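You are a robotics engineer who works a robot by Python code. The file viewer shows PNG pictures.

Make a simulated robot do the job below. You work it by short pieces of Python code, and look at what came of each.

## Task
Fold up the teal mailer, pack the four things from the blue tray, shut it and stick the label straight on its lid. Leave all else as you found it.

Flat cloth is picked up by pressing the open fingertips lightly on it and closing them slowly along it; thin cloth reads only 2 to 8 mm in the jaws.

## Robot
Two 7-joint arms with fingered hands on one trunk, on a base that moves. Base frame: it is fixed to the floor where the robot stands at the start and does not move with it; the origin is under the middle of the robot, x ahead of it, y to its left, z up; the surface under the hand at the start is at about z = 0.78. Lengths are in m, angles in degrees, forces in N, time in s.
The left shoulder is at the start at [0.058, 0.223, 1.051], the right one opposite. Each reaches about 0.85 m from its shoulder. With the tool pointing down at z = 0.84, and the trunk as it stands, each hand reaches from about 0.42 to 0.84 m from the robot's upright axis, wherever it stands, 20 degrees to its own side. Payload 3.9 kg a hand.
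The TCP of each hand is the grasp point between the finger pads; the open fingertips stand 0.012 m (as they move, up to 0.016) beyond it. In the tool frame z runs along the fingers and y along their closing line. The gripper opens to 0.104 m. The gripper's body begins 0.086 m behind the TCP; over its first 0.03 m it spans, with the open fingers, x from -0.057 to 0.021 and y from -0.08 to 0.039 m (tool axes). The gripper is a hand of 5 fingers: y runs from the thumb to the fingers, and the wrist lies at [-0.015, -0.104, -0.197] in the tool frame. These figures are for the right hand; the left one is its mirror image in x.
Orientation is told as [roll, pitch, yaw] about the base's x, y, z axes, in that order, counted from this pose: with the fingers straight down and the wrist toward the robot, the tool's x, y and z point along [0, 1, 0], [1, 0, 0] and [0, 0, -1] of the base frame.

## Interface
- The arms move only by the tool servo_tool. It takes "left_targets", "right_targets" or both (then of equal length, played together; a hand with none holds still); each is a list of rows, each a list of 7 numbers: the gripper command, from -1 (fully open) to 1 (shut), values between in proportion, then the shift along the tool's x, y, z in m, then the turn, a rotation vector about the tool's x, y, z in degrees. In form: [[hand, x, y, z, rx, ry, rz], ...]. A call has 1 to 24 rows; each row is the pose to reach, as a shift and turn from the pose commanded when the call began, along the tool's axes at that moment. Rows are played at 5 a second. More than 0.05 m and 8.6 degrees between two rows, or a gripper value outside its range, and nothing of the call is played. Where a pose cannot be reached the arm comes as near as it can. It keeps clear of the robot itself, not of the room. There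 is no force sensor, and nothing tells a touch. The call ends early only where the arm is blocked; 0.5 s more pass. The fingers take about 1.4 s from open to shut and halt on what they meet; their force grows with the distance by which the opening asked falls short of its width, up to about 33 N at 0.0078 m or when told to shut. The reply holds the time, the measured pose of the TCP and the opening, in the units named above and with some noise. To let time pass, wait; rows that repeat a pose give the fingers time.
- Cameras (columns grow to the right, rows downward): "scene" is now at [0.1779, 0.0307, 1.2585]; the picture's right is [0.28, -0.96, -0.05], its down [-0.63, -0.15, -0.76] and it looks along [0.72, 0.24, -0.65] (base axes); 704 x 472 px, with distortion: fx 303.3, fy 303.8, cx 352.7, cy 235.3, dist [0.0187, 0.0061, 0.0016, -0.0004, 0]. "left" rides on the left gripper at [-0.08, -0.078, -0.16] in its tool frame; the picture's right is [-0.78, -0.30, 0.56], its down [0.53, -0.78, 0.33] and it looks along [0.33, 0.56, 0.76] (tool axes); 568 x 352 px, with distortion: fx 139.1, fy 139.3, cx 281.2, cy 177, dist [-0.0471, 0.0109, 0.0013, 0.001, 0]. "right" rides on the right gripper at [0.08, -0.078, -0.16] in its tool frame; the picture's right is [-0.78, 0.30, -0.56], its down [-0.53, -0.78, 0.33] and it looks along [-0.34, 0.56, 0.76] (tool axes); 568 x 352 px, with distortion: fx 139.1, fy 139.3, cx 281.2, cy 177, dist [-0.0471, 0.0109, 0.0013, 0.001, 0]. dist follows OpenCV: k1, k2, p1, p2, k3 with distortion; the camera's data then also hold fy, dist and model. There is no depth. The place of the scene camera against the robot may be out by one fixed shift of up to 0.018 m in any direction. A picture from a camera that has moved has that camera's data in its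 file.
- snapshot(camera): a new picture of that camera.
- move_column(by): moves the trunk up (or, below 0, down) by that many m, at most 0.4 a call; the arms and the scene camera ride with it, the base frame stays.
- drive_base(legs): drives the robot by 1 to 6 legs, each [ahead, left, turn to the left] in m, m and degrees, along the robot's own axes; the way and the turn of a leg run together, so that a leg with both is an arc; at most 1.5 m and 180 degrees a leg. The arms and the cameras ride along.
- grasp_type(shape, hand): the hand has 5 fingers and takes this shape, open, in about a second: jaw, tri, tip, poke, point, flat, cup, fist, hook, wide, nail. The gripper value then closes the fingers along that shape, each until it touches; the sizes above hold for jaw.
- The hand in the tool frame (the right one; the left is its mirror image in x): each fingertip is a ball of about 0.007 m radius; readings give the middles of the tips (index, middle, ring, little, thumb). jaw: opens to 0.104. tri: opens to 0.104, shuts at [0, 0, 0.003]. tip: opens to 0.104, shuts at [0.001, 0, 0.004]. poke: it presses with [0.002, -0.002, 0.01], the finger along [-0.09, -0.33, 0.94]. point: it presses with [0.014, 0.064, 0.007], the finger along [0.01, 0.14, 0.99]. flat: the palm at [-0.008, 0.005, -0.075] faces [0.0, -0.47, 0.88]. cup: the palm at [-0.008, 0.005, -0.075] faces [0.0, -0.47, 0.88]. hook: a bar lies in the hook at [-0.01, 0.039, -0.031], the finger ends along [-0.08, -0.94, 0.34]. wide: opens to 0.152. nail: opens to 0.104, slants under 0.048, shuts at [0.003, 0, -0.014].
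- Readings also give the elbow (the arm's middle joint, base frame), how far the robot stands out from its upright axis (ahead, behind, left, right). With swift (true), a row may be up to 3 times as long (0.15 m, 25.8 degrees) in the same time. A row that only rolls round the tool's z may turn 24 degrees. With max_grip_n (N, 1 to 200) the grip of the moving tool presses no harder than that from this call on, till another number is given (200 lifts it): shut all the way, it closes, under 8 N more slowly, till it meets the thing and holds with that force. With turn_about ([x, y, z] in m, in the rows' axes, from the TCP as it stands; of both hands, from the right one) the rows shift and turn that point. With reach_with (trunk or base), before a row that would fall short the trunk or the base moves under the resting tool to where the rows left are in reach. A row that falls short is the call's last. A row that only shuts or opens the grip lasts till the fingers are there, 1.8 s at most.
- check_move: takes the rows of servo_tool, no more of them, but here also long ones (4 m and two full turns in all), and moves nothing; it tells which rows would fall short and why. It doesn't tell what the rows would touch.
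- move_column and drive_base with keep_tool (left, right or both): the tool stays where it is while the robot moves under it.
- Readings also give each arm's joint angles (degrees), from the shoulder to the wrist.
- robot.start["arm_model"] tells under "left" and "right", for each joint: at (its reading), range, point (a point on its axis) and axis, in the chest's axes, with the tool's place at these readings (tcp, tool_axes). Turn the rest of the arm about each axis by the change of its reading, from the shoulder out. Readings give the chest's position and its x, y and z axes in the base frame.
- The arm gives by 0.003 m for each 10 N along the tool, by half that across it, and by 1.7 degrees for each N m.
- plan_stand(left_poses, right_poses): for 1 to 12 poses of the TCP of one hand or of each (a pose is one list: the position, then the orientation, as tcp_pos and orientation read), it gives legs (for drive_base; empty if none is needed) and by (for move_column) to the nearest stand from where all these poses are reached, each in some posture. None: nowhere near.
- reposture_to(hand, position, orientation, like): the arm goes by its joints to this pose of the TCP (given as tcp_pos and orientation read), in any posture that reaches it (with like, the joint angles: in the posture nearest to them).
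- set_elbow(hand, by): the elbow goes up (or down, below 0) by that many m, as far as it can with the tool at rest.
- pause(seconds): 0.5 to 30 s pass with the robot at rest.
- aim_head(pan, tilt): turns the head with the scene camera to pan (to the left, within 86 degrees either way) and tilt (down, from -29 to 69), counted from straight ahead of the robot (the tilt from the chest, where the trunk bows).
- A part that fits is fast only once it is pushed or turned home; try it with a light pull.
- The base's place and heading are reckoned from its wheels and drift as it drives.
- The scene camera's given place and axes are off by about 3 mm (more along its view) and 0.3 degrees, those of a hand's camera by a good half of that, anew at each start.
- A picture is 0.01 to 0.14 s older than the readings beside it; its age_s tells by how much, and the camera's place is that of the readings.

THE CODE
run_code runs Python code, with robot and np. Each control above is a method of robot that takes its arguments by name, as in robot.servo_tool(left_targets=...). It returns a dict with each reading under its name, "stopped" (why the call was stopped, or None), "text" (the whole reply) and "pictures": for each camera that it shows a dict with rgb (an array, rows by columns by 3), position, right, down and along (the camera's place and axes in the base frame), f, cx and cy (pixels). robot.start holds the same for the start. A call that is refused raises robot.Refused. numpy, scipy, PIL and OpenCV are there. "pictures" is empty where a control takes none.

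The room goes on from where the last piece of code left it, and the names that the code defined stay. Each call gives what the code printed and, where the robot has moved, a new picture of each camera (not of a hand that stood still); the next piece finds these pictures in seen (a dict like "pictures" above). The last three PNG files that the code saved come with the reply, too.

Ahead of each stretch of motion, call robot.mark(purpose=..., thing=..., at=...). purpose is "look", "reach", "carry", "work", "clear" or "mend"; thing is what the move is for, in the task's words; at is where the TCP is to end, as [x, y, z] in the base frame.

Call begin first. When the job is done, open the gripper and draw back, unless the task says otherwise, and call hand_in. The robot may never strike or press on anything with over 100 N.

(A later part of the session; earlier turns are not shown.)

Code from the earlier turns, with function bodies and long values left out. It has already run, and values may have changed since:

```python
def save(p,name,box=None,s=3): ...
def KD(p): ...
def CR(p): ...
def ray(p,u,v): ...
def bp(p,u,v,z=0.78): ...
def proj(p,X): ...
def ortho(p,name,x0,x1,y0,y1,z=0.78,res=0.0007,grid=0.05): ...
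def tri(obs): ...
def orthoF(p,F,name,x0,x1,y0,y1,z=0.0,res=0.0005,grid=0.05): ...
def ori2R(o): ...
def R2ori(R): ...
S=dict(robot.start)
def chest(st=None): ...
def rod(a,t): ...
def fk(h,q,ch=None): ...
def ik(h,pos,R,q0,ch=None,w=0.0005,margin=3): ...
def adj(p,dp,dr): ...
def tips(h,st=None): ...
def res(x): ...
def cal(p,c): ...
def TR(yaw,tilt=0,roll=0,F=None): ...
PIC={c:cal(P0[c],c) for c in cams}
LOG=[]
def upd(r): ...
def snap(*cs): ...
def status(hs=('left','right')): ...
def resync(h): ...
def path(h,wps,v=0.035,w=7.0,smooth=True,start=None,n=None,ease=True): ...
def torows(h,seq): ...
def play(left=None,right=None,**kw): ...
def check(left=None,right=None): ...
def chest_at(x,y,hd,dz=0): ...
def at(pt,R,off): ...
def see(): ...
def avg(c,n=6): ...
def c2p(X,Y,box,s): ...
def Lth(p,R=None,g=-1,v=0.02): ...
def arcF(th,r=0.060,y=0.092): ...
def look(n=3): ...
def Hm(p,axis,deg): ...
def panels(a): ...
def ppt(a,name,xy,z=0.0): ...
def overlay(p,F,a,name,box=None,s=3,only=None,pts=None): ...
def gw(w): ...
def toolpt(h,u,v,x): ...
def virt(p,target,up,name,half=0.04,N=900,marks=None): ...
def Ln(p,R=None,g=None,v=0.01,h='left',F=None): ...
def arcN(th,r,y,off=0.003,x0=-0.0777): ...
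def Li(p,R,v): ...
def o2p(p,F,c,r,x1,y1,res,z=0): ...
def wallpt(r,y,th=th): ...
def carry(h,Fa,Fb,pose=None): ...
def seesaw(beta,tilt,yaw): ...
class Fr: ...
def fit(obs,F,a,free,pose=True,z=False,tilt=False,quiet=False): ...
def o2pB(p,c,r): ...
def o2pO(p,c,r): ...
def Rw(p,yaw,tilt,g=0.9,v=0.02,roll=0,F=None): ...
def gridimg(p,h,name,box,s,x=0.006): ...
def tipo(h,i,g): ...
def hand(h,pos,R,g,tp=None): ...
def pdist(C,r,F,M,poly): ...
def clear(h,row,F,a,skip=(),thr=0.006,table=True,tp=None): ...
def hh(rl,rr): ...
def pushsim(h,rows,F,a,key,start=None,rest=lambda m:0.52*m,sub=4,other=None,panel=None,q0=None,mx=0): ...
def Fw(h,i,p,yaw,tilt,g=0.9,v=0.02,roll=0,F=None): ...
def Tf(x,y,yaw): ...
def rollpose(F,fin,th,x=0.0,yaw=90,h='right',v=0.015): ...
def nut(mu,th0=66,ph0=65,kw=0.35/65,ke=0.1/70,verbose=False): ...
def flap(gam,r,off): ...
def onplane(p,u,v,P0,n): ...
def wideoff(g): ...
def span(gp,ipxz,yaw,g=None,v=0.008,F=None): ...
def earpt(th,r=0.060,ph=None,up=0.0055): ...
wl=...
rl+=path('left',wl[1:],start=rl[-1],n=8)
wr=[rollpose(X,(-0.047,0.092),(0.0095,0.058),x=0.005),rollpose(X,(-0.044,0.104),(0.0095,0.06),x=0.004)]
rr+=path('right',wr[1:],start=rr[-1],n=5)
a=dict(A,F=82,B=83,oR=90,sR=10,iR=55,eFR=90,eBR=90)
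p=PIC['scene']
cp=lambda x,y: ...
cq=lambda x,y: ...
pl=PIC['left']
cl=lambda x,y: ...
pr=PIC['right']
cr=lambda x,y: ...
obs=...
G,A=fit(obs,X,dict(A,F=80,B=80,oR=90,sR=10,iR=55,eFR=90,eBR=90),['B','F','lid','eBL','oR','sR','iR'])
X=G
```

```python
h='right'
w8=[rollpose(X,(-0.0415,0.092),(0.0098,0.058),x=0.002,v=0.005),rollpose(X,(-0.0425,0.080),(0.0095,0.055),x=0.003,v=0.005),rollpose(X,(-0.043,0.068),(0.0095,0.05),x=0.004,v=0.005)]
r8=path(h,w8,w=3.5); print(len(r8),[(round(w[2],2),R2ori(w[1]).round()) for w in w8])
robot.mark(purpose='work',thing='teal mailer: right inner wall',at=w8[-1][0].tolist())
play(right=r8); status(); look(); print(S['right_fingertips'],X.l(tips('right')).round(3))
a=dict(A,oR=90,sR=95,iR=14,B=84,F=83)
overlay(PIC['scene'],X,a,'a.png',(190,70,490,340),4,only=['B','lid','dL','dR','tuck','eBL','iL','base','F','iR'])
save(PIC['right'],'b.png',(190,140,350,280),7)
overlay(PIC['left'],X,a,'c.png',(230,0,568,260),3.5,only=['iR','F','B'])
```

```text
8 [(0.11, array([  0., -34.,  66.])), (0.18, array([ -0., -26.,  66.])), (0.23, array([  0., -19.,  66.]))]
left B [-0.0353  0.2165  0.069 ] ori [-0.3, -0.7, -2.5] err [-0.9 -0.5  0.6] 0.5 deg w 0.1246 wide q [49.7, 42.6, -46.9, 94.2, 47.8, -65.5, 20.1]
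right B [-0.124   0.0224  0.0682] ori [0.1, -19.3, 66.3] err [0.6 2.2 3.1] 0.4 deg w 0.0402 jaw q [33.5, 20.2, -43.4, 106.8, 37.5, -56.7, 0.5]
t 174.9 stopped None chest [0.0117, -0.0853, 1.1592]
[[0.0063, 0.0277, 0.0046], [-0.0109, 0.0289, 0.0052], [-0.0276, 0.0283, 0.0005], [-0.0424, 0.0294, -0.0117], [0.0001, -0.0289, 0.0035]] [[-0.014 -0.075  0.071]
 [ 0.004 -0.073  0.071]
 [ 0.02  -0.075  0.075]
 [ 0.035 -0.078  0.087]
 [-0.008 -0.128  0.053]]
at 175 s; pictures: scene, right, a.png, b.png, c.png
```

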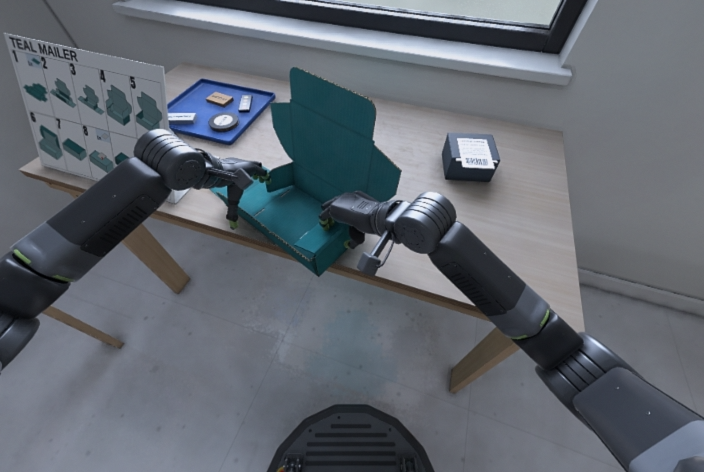

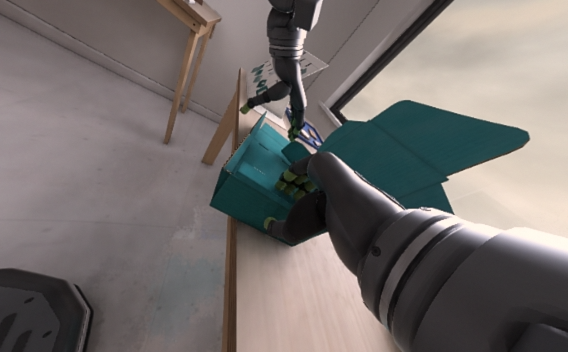

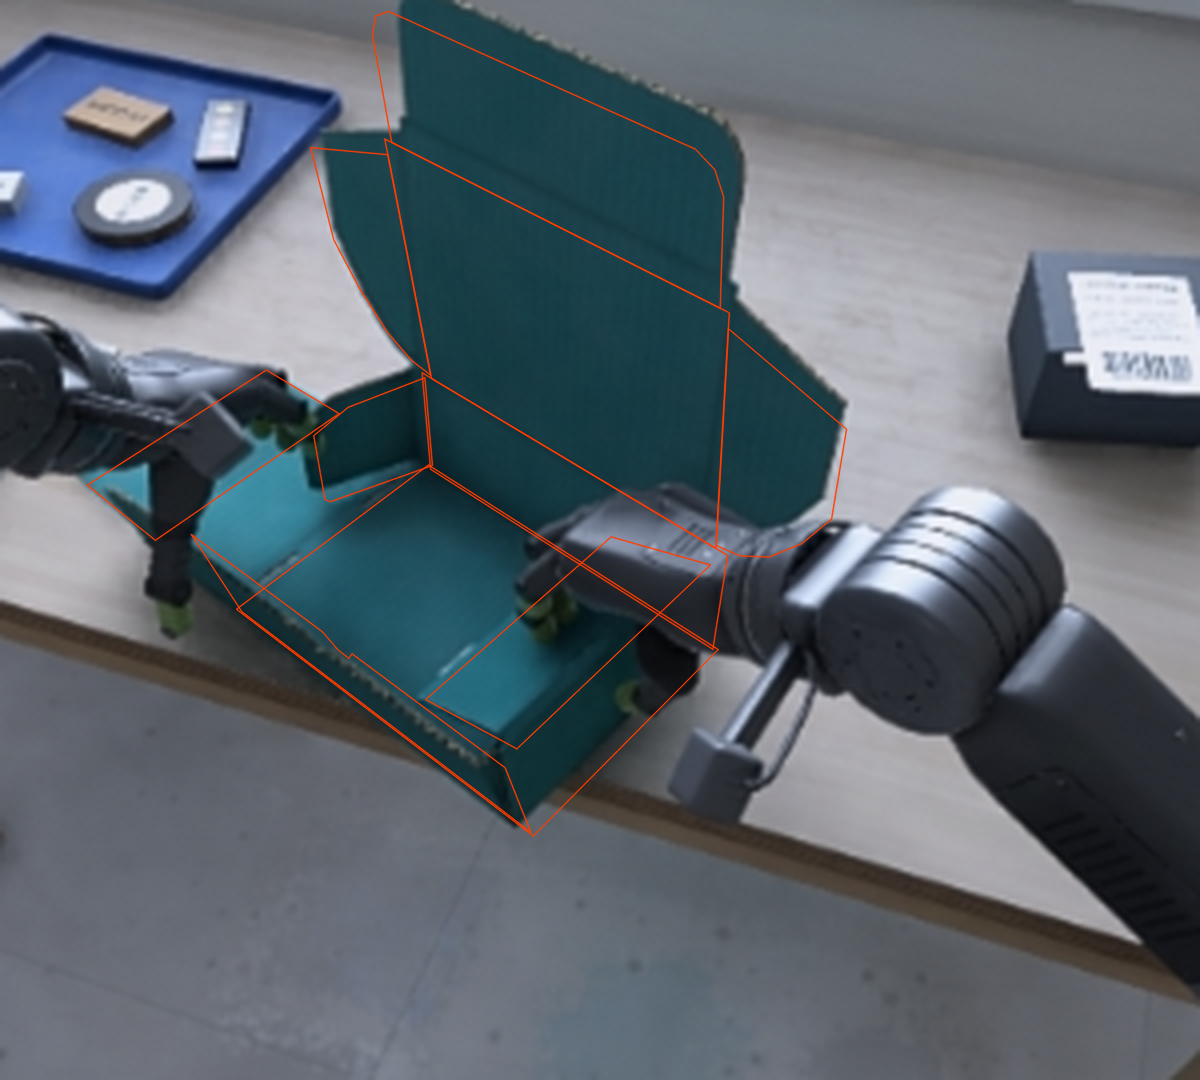

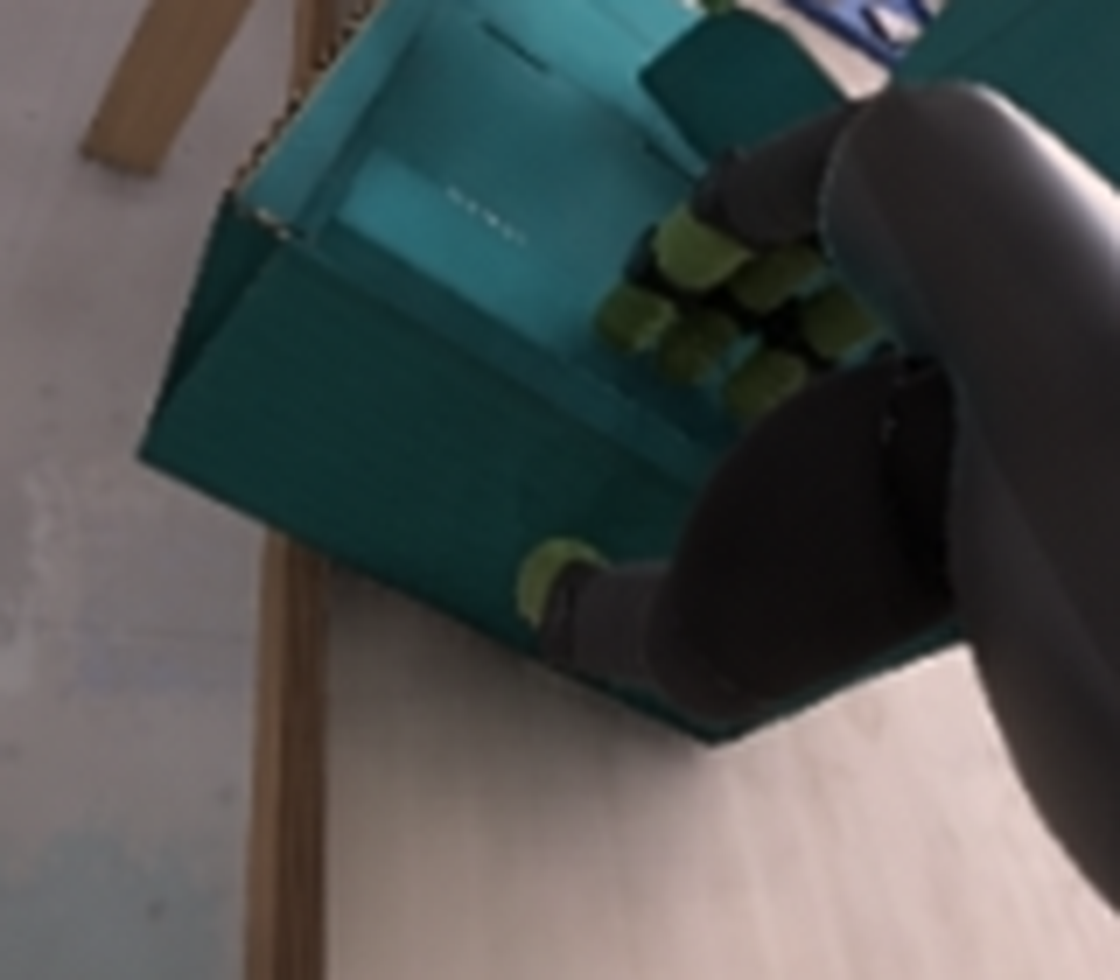

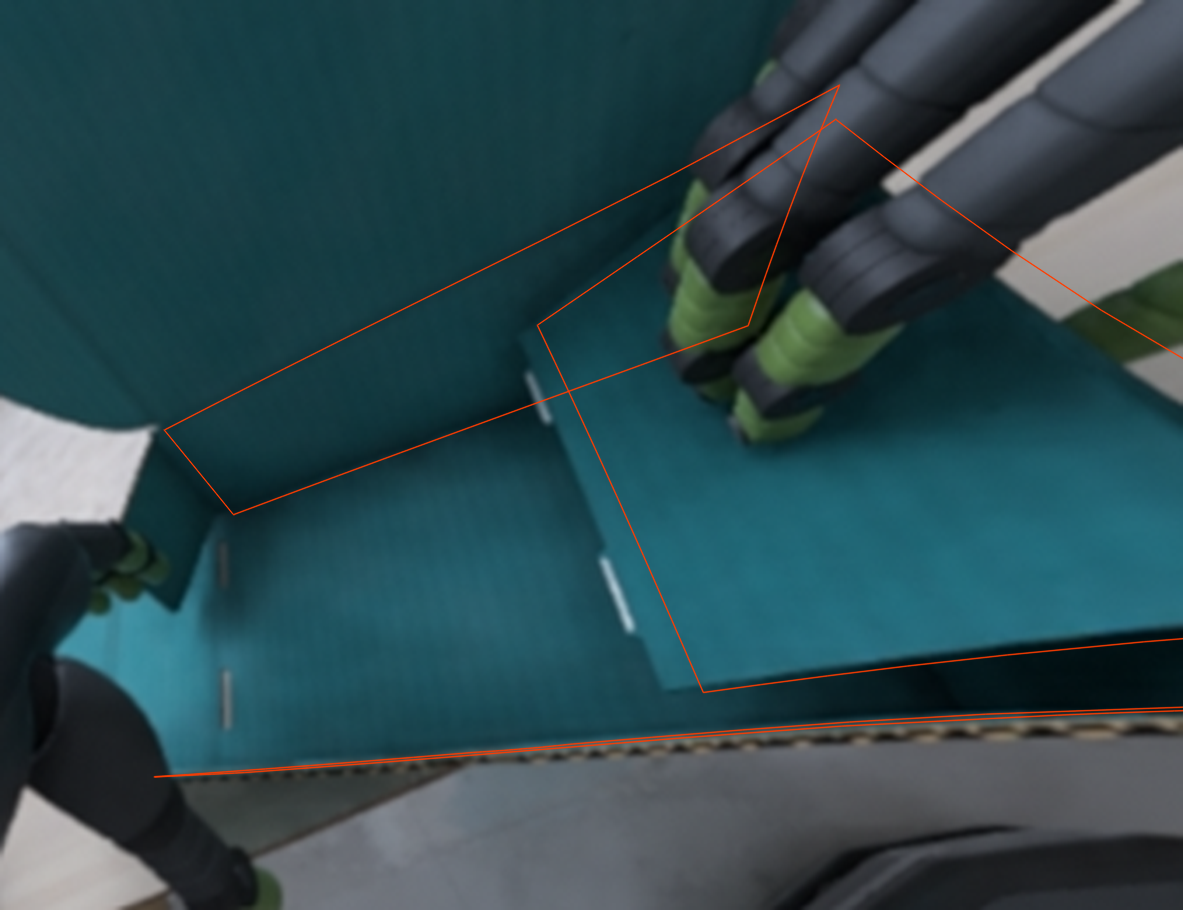

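```python
p=PIC['scene']; cq=lambda x,y:c2p(x,y,(190,70),4)
pl=PIC['left']; cl=lambda x,y:c2p(x,y,(230,0),3.5)
pr=PIC['right']; cr=lambda x,y:c2p(x,y,(190,140),7)
obs=[(p,cq(78,474),'iL',(-0.0735,0.2755)),(p,cq(516,828),'base',(-0.079,-0.121,-0.003)),(p,cq(279,569),'base',(-0.042,0.114)),(pl,cl(223,563),'base',(0.042,0.114)),(pl,cl(226,700),'base',(-0.042,0.114)),(pr,cr(136,458),'base',(-0.079,-0.121,-0.003)),(pr,cr(716,746),'base',(0.079,-0.121,-0.003)),
(p,cq(848,404),'dR',(0.279,-0.175)),(p,cq(320,133),'dL',(0.279,0.175)),(pl,cl(176,610),'eBL',(0.0835,0.190)),(pl,cl(155,428),'B',(0.1545,0.117)),(pr,cr(224,197),'F',(-0.1545,-0.118,-0.003)),(pr,cr(279,245),'oR',(-0.079,-0.1955,-0.003)),(pl,cl(665,690),'iR',(-0.0735,-0.2755,-0.003)),(pl,cl(518,336),'iR',(0.0735,-0.2755,-0.003)),(pr,cr(378,146),'iR',(-0.0735,-0.2755,-0.003))]
G,A=fit(obs,X,dict(A,F=80,B=80,oR=90,sR=90,iR=20),['B','F','lid','eBL','oR','sR','iR'])
X=G
overlay(PIC['right'],X,A,'b.png',(205,150,265,215),16,only=['B','F','oR','eFR','eBR','sR','iR'])
save(PIC['right'],'c.png',(205,150,265,215),16)
save(PIC['scene'],'a.png',(280,220,360,290),14)
print(X.l(tips('left')).round(3),X.l(tips('right')).round(3))
```

```text
pose [0.5294 0.172  0.7823] T [0.0727 0.0767 0.    ] yaw -24.32 pitch 0.0 roll 0.0 {'B': 78.4, 'F': 80.8, 'lid': 8.4, 'eBL': 73.8, 'oR': 89.2, 'sR': 57.3, 'iR': 59.4} res [0.5, 0.0, 0.1, 0.2, 0.4, -0.5, 0.1, 0.6, 0.1, 0.4, 0.5, 1.0, -0.3, 0.8, -0.9, 0.4, 0.8, -0.7, -0.0, -0.2, -1.2, -0.2, 0.2, -0.4, 2.2, 1.4, 0.2, 2.9, 0.7, -0.0, 1.0, -0.9]
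[[ 0.003  0.112  0.071]
 [-0.003  0.129  0.069]
 [-0.008  0.143  0.074]
 [-0.019  0.156  0.093]
 [-0.129  0.066  0.07 ]] [[-0.012 -0.086  0.071]
 [ 0.005 -0.084  0.071]
 [ 0.021 -0.086  0.075]
 [ 0.036 -0.089  0.087]
 [-0.006 -0.14   0.053]]
at 175 s; pictures: b.png, c.png, a.png
```

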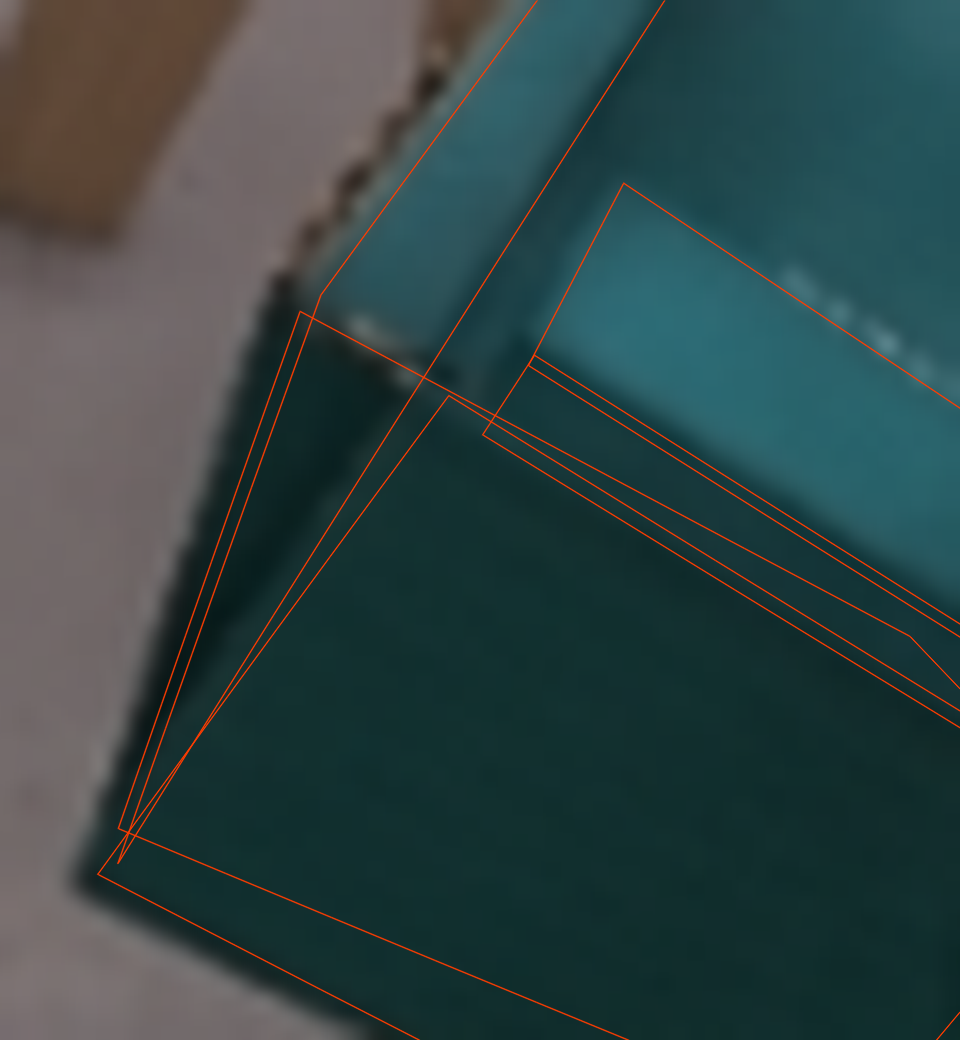

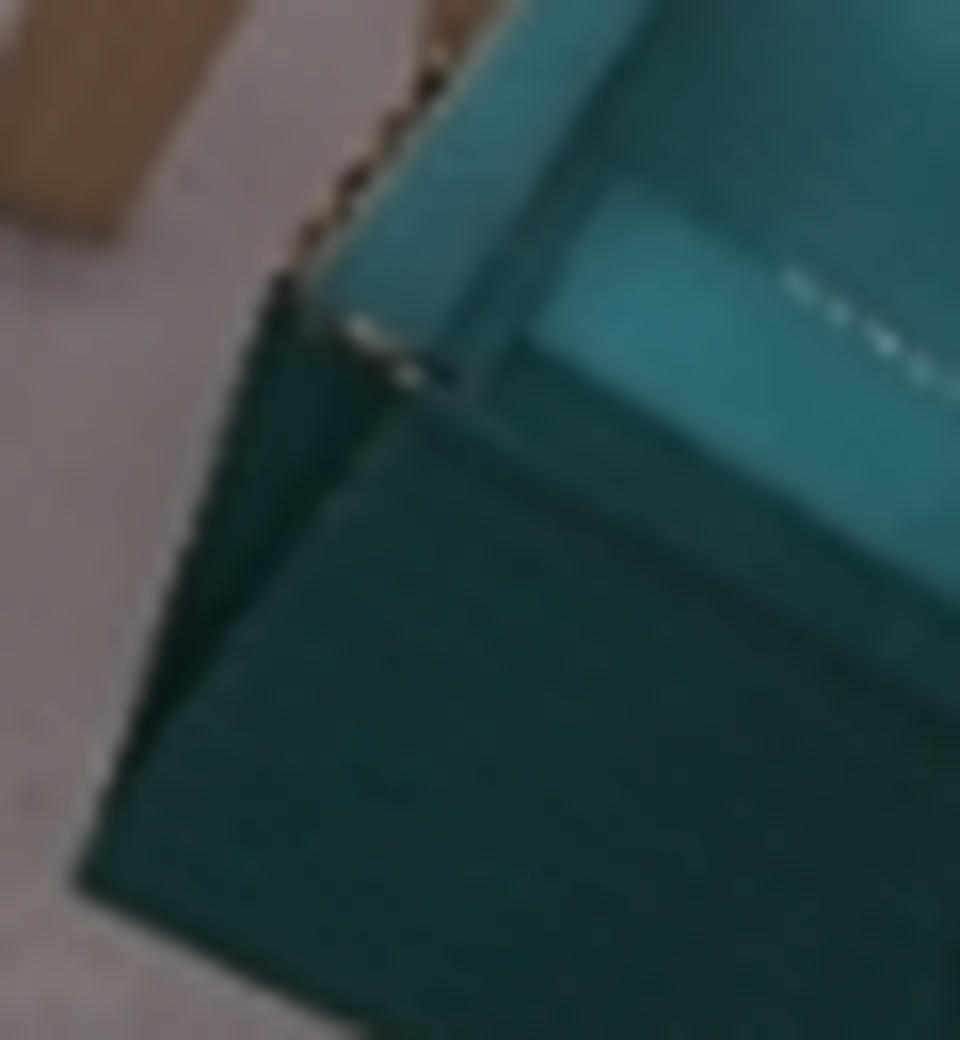

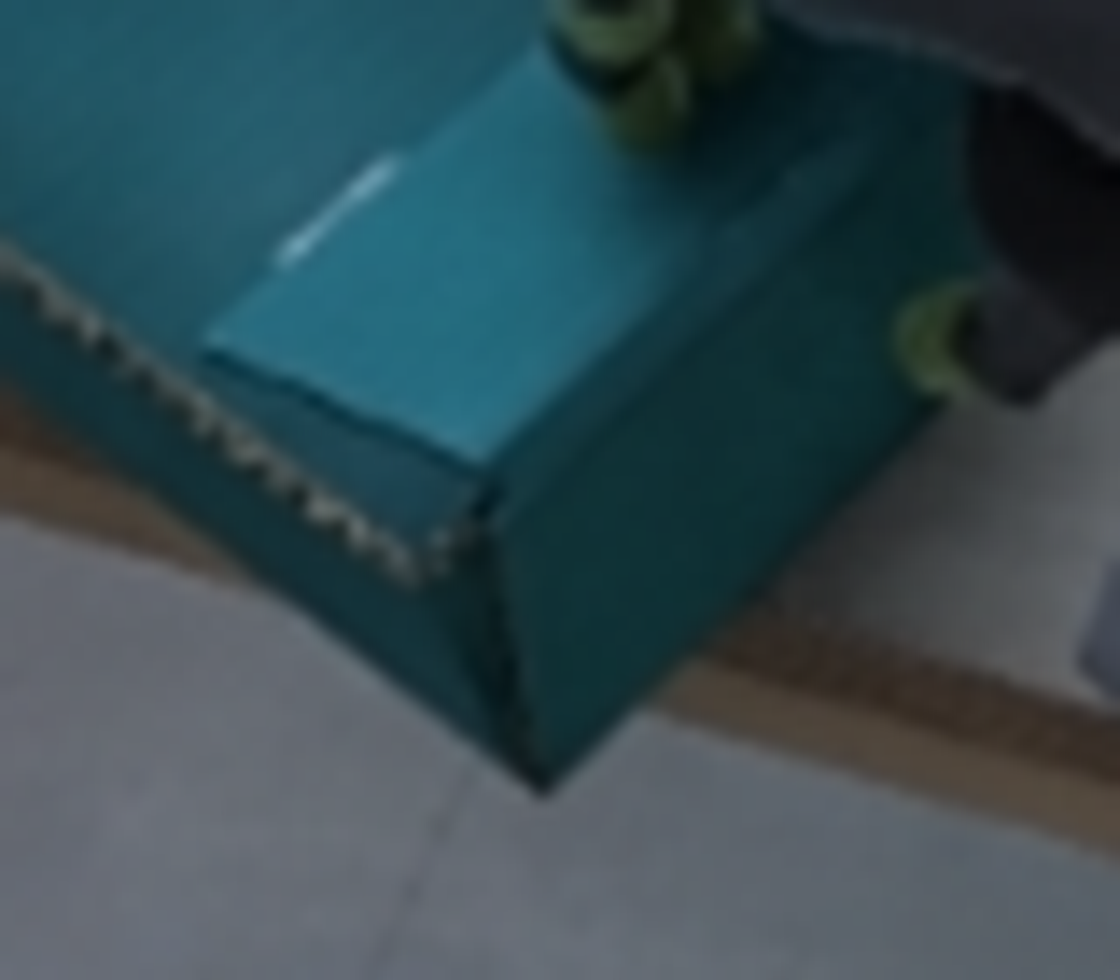

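```python
h='right'
w9=[rollpose(X,(-0.0355,0.060),(0.0105,0.047),x=0.005,v=0.005),rollpose(X,(-0.0335,0.040),(0.0098,0.034),x=0.005,v=0.006),rollpose(X,(-0.0254,0.025),(0.0095,0.022),x=0.005,v=0.006),rollpose(X,(-0.0165,0.021),(0.0092,0.019),x=0.005,v=0.004)]
for w,(s_,i_) in zip(w9,[(62,73),(66,89),(70,100),(72,108)]):
    print(round(w[2],2),R2ori(w[1]).round(),clear('right',w,X,dict(A,oR=90,sR=s_,iR=i_,eFR=90,eBR=90),thr=0.006))
r9=path(h,w9,w=3.5); print(len(r9))
check(right=r9)
robot.mark(purpose='work',thing='teal mailer: right inner wall',at=w9[-1][0].tolist())
play(right=r9); status(); look(); print(S['right_fingertips'],X.l(tips('right')).round(3)); print(LOG[-1][-600:])
a=dict(A,oR=90,sR=72,iR=108)
overlay(PIC['scene'],X,a,'a.png',(190,70,490,340),4,only=['B','lid','dL','dR','tuck','eBL','iL','base','F','iR'])
save(PIC['right'],'b.png',(190,130,350,270),7)
overlay(PIC['left'],X,a,'c.png',(330,0,568,240),5,only=['iR','F','B','slotFR','slotBR'])
```

```text
0.38 [  0. -16.  66.] ['oR:th1.00 2', 'iR:idx1.00 -1']
0.45 [-0. -8. 66.] ['eFR:th1.00 5', 'oR:th1.00 1', 'iR:idx1.00 -1']
0.62 [ 0. -5. 66.] ['eFR:th1.00 4', 'oR:th1.00 1', 'iR:idx1.00 -0']
0.8 [ 0. -4. 66.] ['eFR:th1.00 3', 'eBR:ring1.00 5', 'oR:th1.00 0', 'iR:idx1.00 0']
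10
every row is in reach
right fingertips at the last pose, as now bent (base frame): [[0.482, 0.097, 0.805], [0.498, 0.091, 0.804], [0.512, 0.083, 0.809], [0.526, 0.078, 0.821], [0.464, 0.043, 0.802]]
left B [-0.0368  0.2184  0.0698] ori [-0.3, -0.8, -2.6] err [-2.9  0.9  1.4] 0.4 deg w 0.1246 wide q [49.6, 42.6, -46.9, 94.1, 47.7, -65.5, 20.1]
right B [-0.1203  0.0294  0.052 ] ori [-0.9, -8.1, 65.8] err [ 3.1 10.7 25.7] 3.8 deg w 0.0412 jaw q [39.5, 15.6, -46.8, 100.3, 36.3, -67.5, 2.7]
t 177.4 stopped None chest [0.0094, -0.0848, 1.16]
[[0.0054, 0.0289, 0.003], [-0.0108, 0.0307, 0.0032], [-0.0279, 0.0268, -0.0004], [-0.0419, 0.0238, -0.0121], [-0.0001, -0.0225, 0.0025]] [[-0.013 -0.077  0.051]
 [ 0.003 -0.075  0.051]
 [ 0.02  -0.079  0.054]
 [ 0.034 -0.084  0.066]
 [-0.007 -0.128  0.044]]
ps: [[0.0054, 0.0289, 0.003], [-0.0108, 0.0307, 0.0032], [-0.0279, 0.0268, -0.0004], [-0.0419, 0.0238, -0.0121], [-0.0001, -0.0225, 0.0025]]
right_joint angles: [39.5, 15.6, -46.8, 100.3, 36.3, -67.5, 2.7]
right_elbow: [0.3215, -0.3079, 0.9067]
right joints allow a turn about the tool's z of: [80.0, -170.0]
trunk travel left (down, up): [-0.274, 0.117]
robot x, y, heading: [0.024, -0.0802, 15.5]
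stands out: [0.649, 0.383, 0.516, 0.367]
chest position: [0.0094, -0.0848, 1.16]
chest axes: [[0.9624, 0.2672, -0.0491], [-0.2676, 0.9635, -0.0019], [0.0468, 0.015, 0.9988]]
head pan, tilt: [0.0, 50.0]
at 177 s; pictures: scene, right, a.png, b.png, c.png
```

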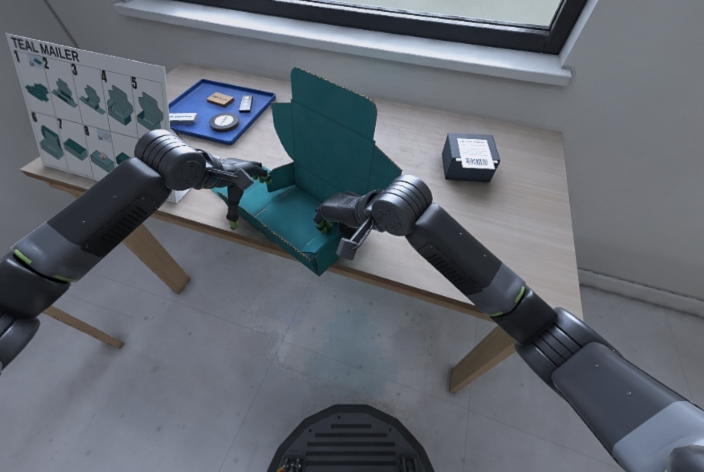

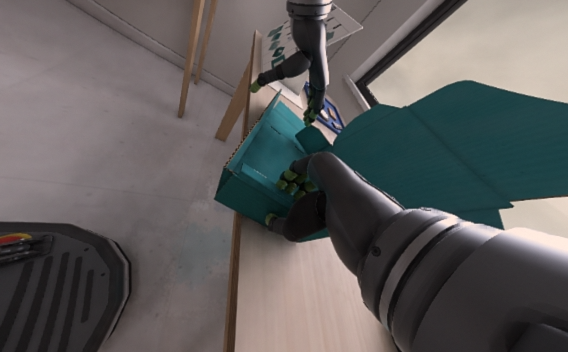

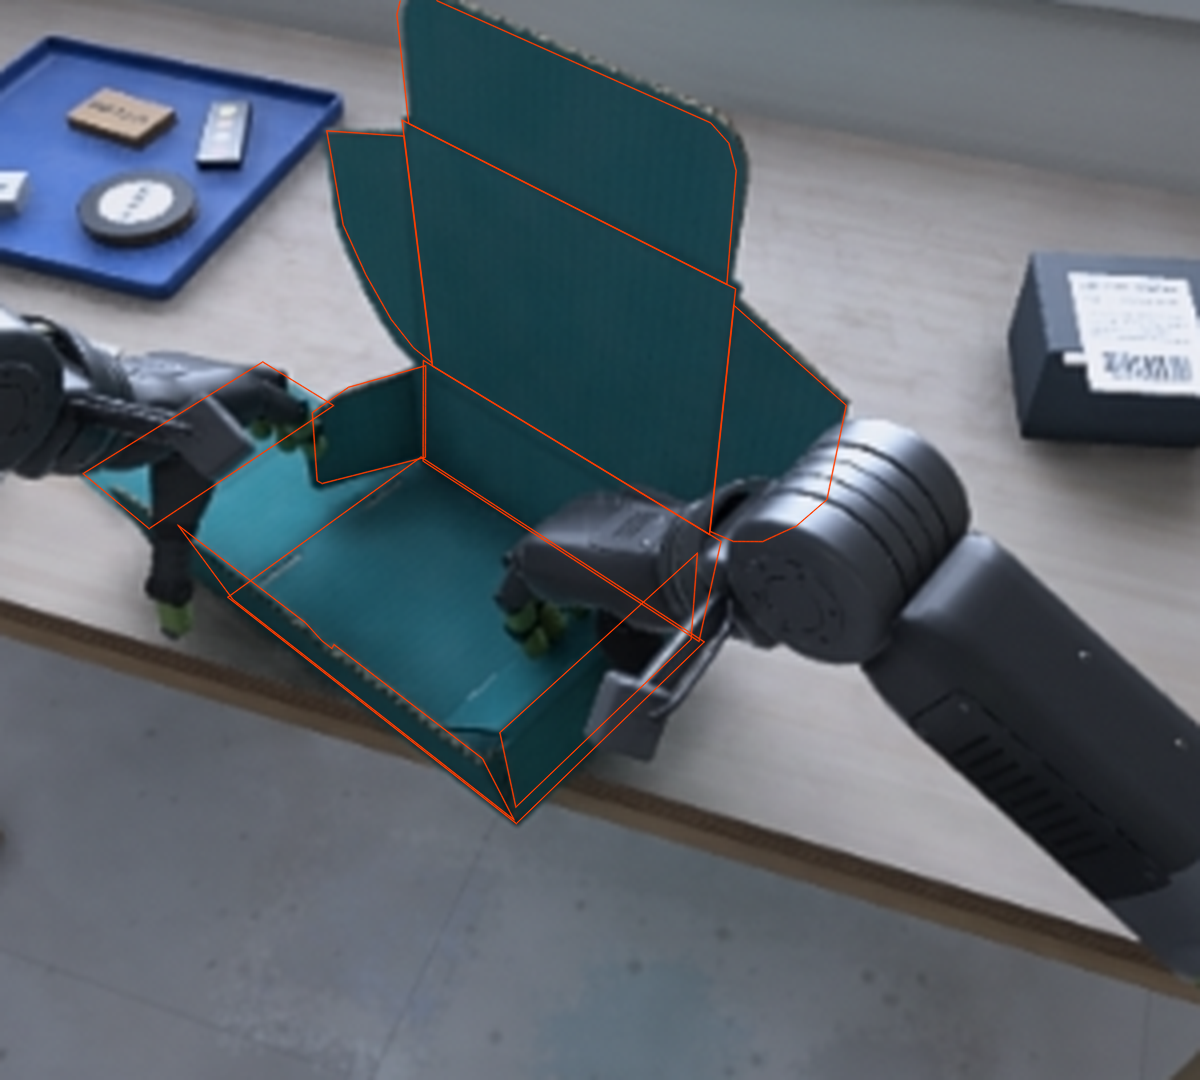

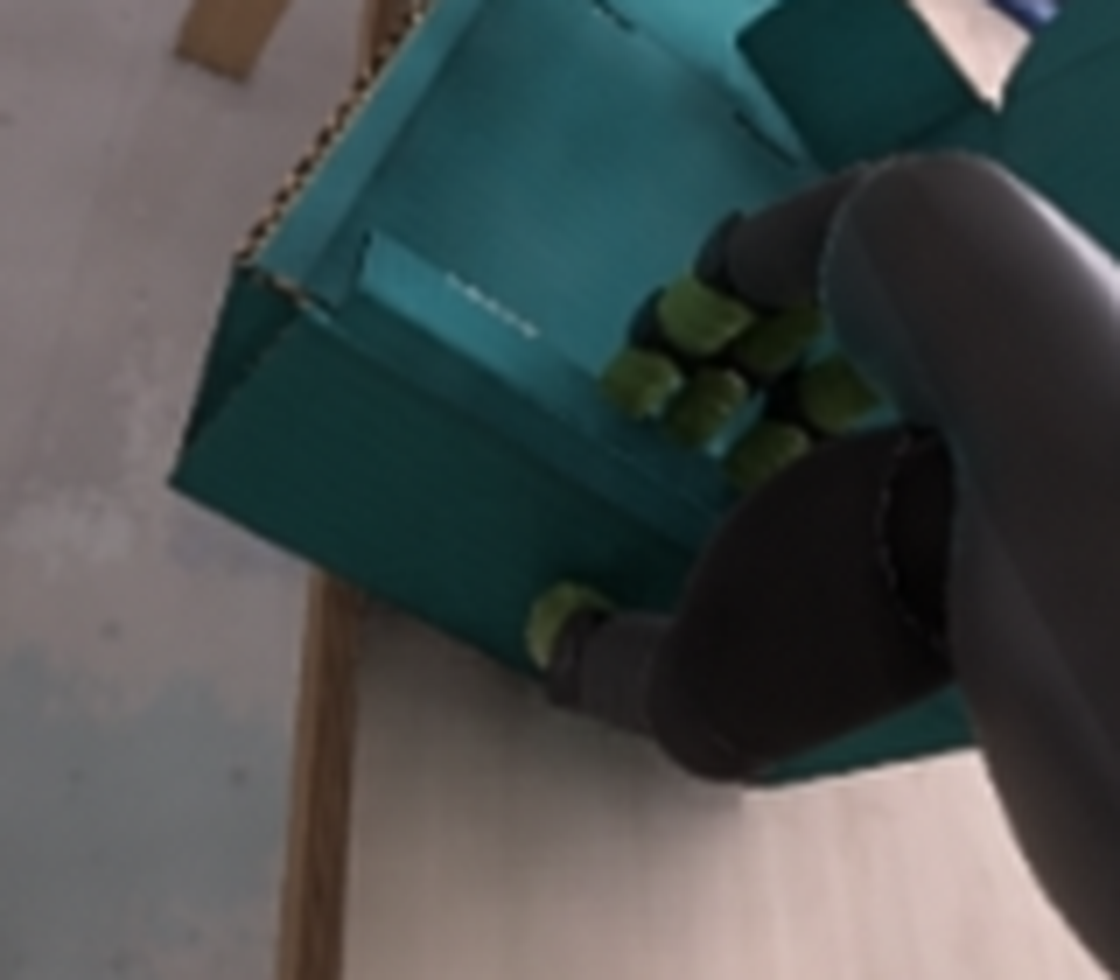

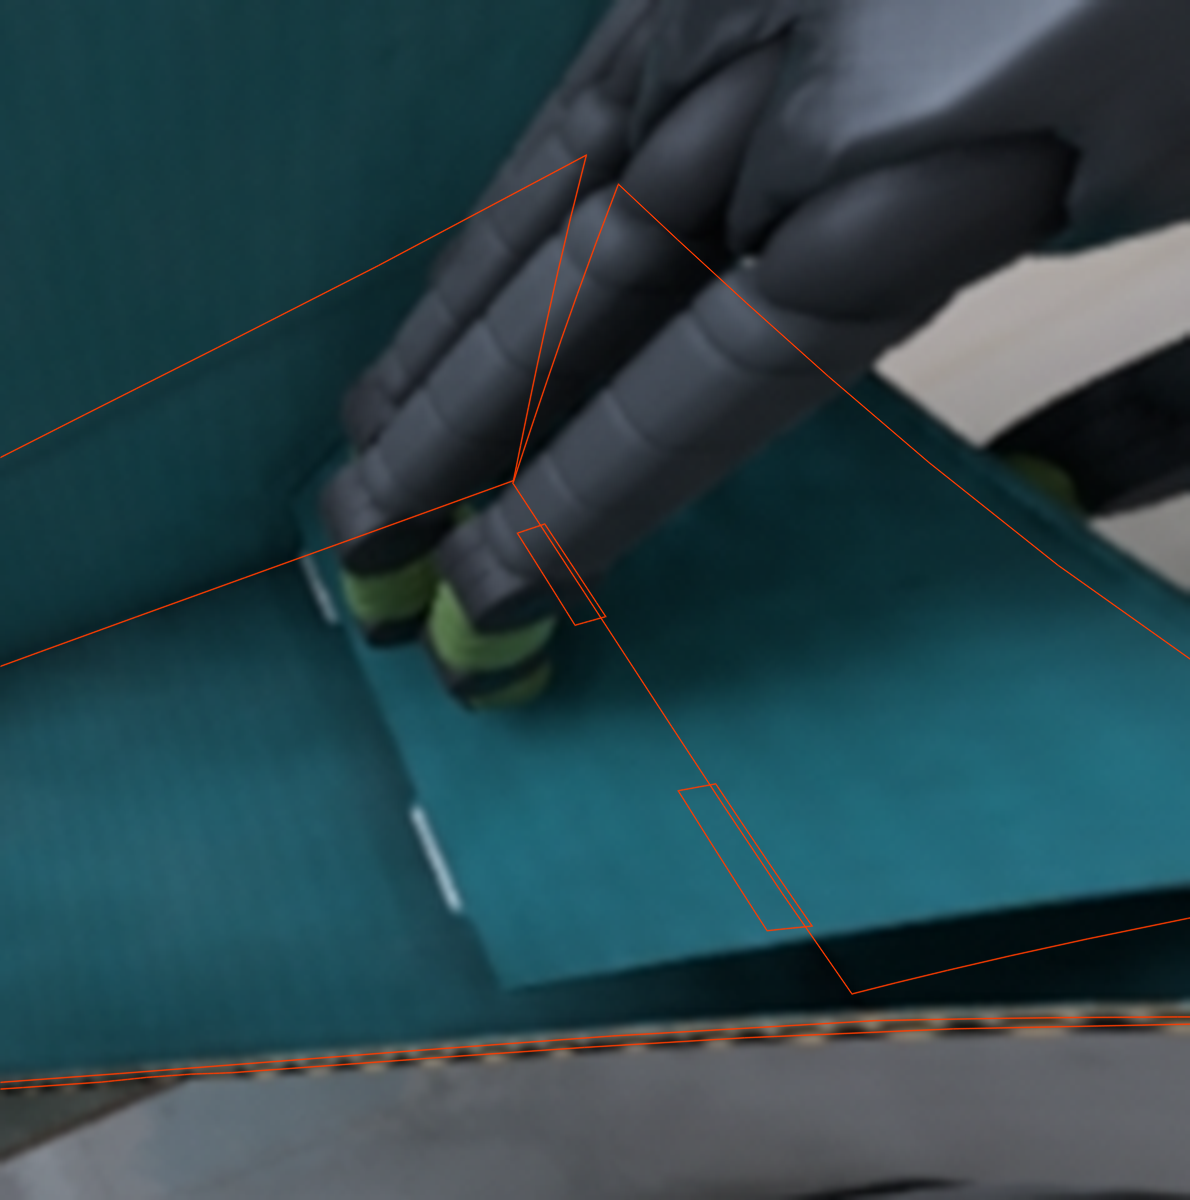

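```python
def enh(p,name,box,s,gain=2.5,gam=0.8):
    im=(np.clip(p['rgb'].astype(float)*gain/255,0,1)**gam*255).astype(np.uint8); save(im,name,box,s)
avg('left',12); avg('scene',10); avg('right',10)
enh(PIC['left'],'a.png',(400,120,568,240),7,3,0.7)
enh(PIC['scene'],'b.png',(280,220,360,290),14)
enh(PIC['right'],'c.png',(205,150,275,215),15)
PJ={k:PIC[k] for k in PIC}
```

```text
at 177 s; pictures: a.png, b.png, c.png
```

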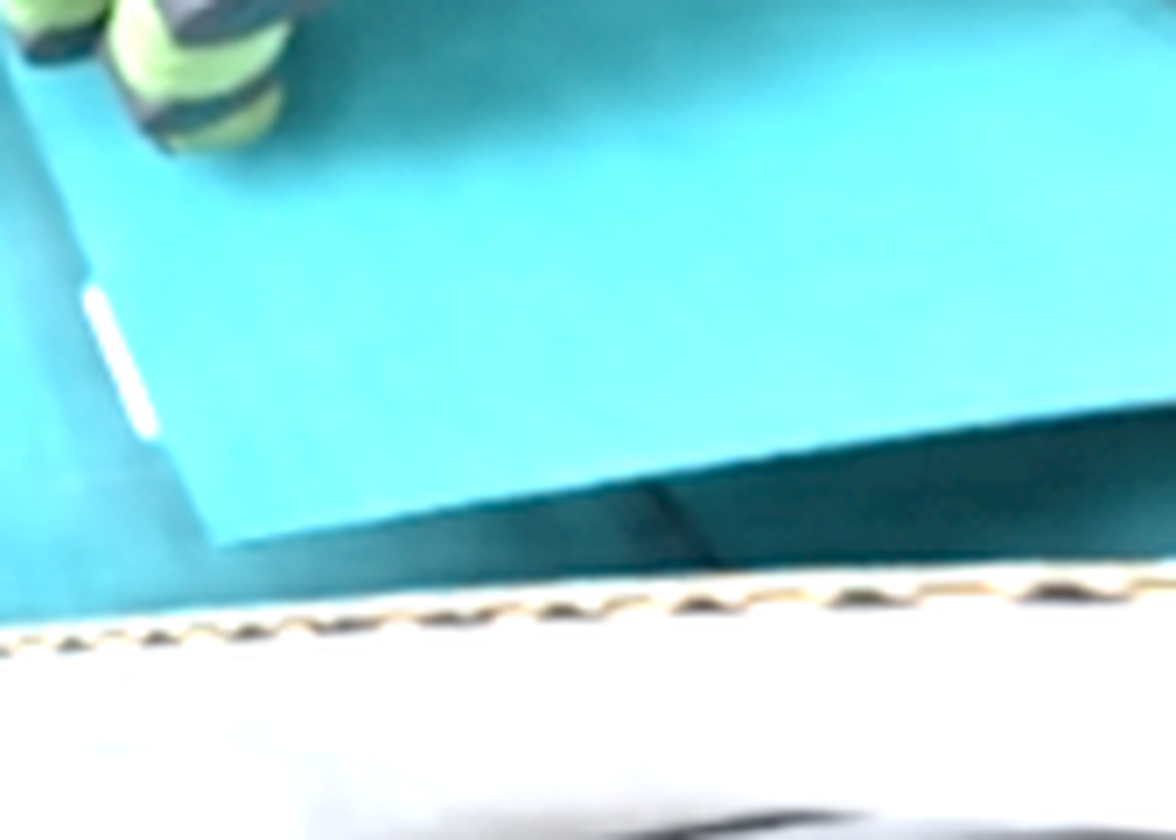

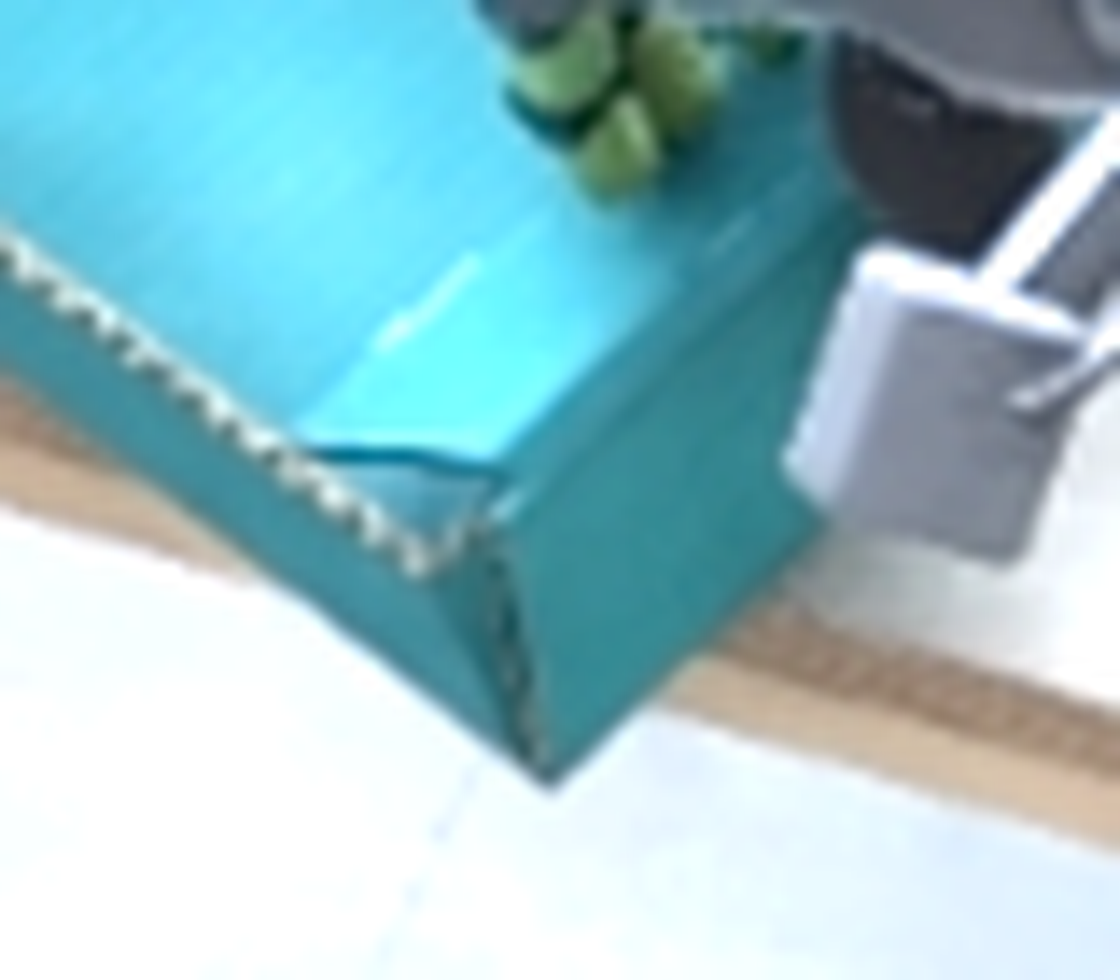

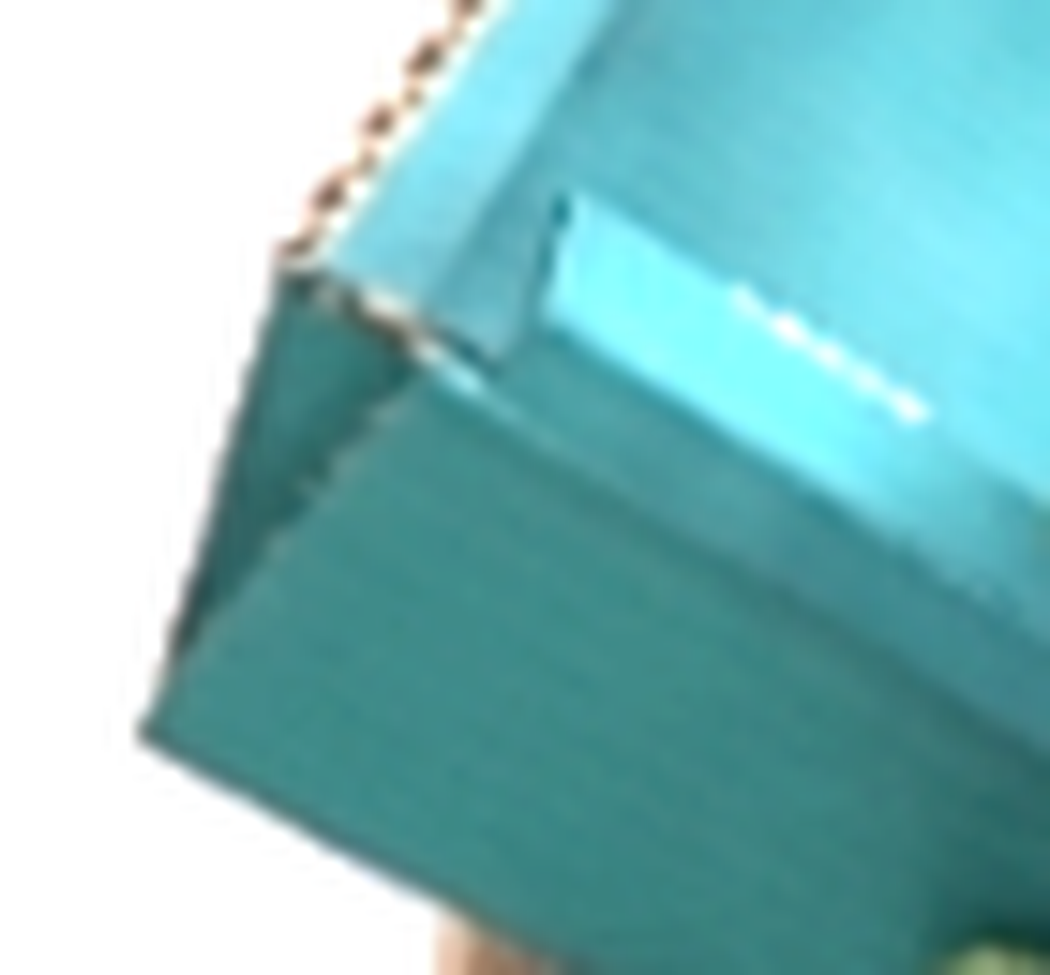

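```python
A['B']=82; A['lid']=4.5
wr=[rollpose(X,(-0.0425,0.058),(0.0098,0.047),x=0.005)]
rr=path('right',wr,n=6)
e0=earpt(82,0.042); print(e0)
wl=[span(np.array([0.012,0.126,0.098]),(-0.125,0.080),19,-0.85,v=0.012),span(e0+[-0.015,0,0.016],(-0.107,0.073),14,-1,v=0.01)]
rl=path('left',wl); print(len(rl))
robot.mark(purpose='mend',thing='teal mailer: hold front and back walls upright',at=wl[-1][0].tolist())
play(left=rl,right=rr); status(); look(); print(X.l(tips('left')).round(3),X.l(tips('right')).round(3))
a=dict(A,oR=90,sR=62,iR=62)
overlay(PIC['scene'],X,a,'a.png',(190,70,490,340),4,only=['B','lid','dL','dR','tuck','eBL','iL','base','F','iR'])
overlay(PIC['right'],X,a,'b.png',(190,70,350,270),6,only=['F','eBL','B'])
overlay(PIC['left'],X,a,'c.png',(220,0,568,300),3.5,only=['iR','F','B','eBL','slotFL','slotBL'])
```

```text
[0.04894314 0.12903479 0.07814726]
g -0.85 tilt 12.1 ip [-0.1167  0.0787  0.081 ]
g -1.00 tilt 11.5 ip [-0.1045  0.0914  0.0733]
5
left B [-0.0068  0.2138  0.0635] ori [-0.1, -11.4, -10.3] err [ 1.   0.5 -3.1] 0.2 deg w 0.1519 wide q [46.7, 43.8, -45.8, 90.7, 52.3, -49.2, 8.1]
right B [-0.1184  0.0301  0.0596] ori [-0.1, -11.9, 65.5] err [-0.3  0.6  0.9] 0.2 deg w 0.0366 jaw q [37.9, 16.7, -45.5, 102.5, 36.5, -64.5, 2.5]
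t 179.9 stopped None chest [0.0125, -0.0858, 1.1599]
[[ 0.037  0.121  0.092]
 [ 0.034  0.138  0.09 ]
 [ 0.03   0.155  0.095]
 [ 0.015  0.169  0.112]
 [-0.122  0.088  0.059]] [[-0.012 -0.078  0.058]
 [ 0.005 -0.078  0.059]
 [ 0.022 -0.079  0.063]
 [ 0.036 -0.084  0.074]
 [-0.007 -0.131  0.048]]
at 180 s; pictures: scene, right, left, a.png, b.png, c.png
```

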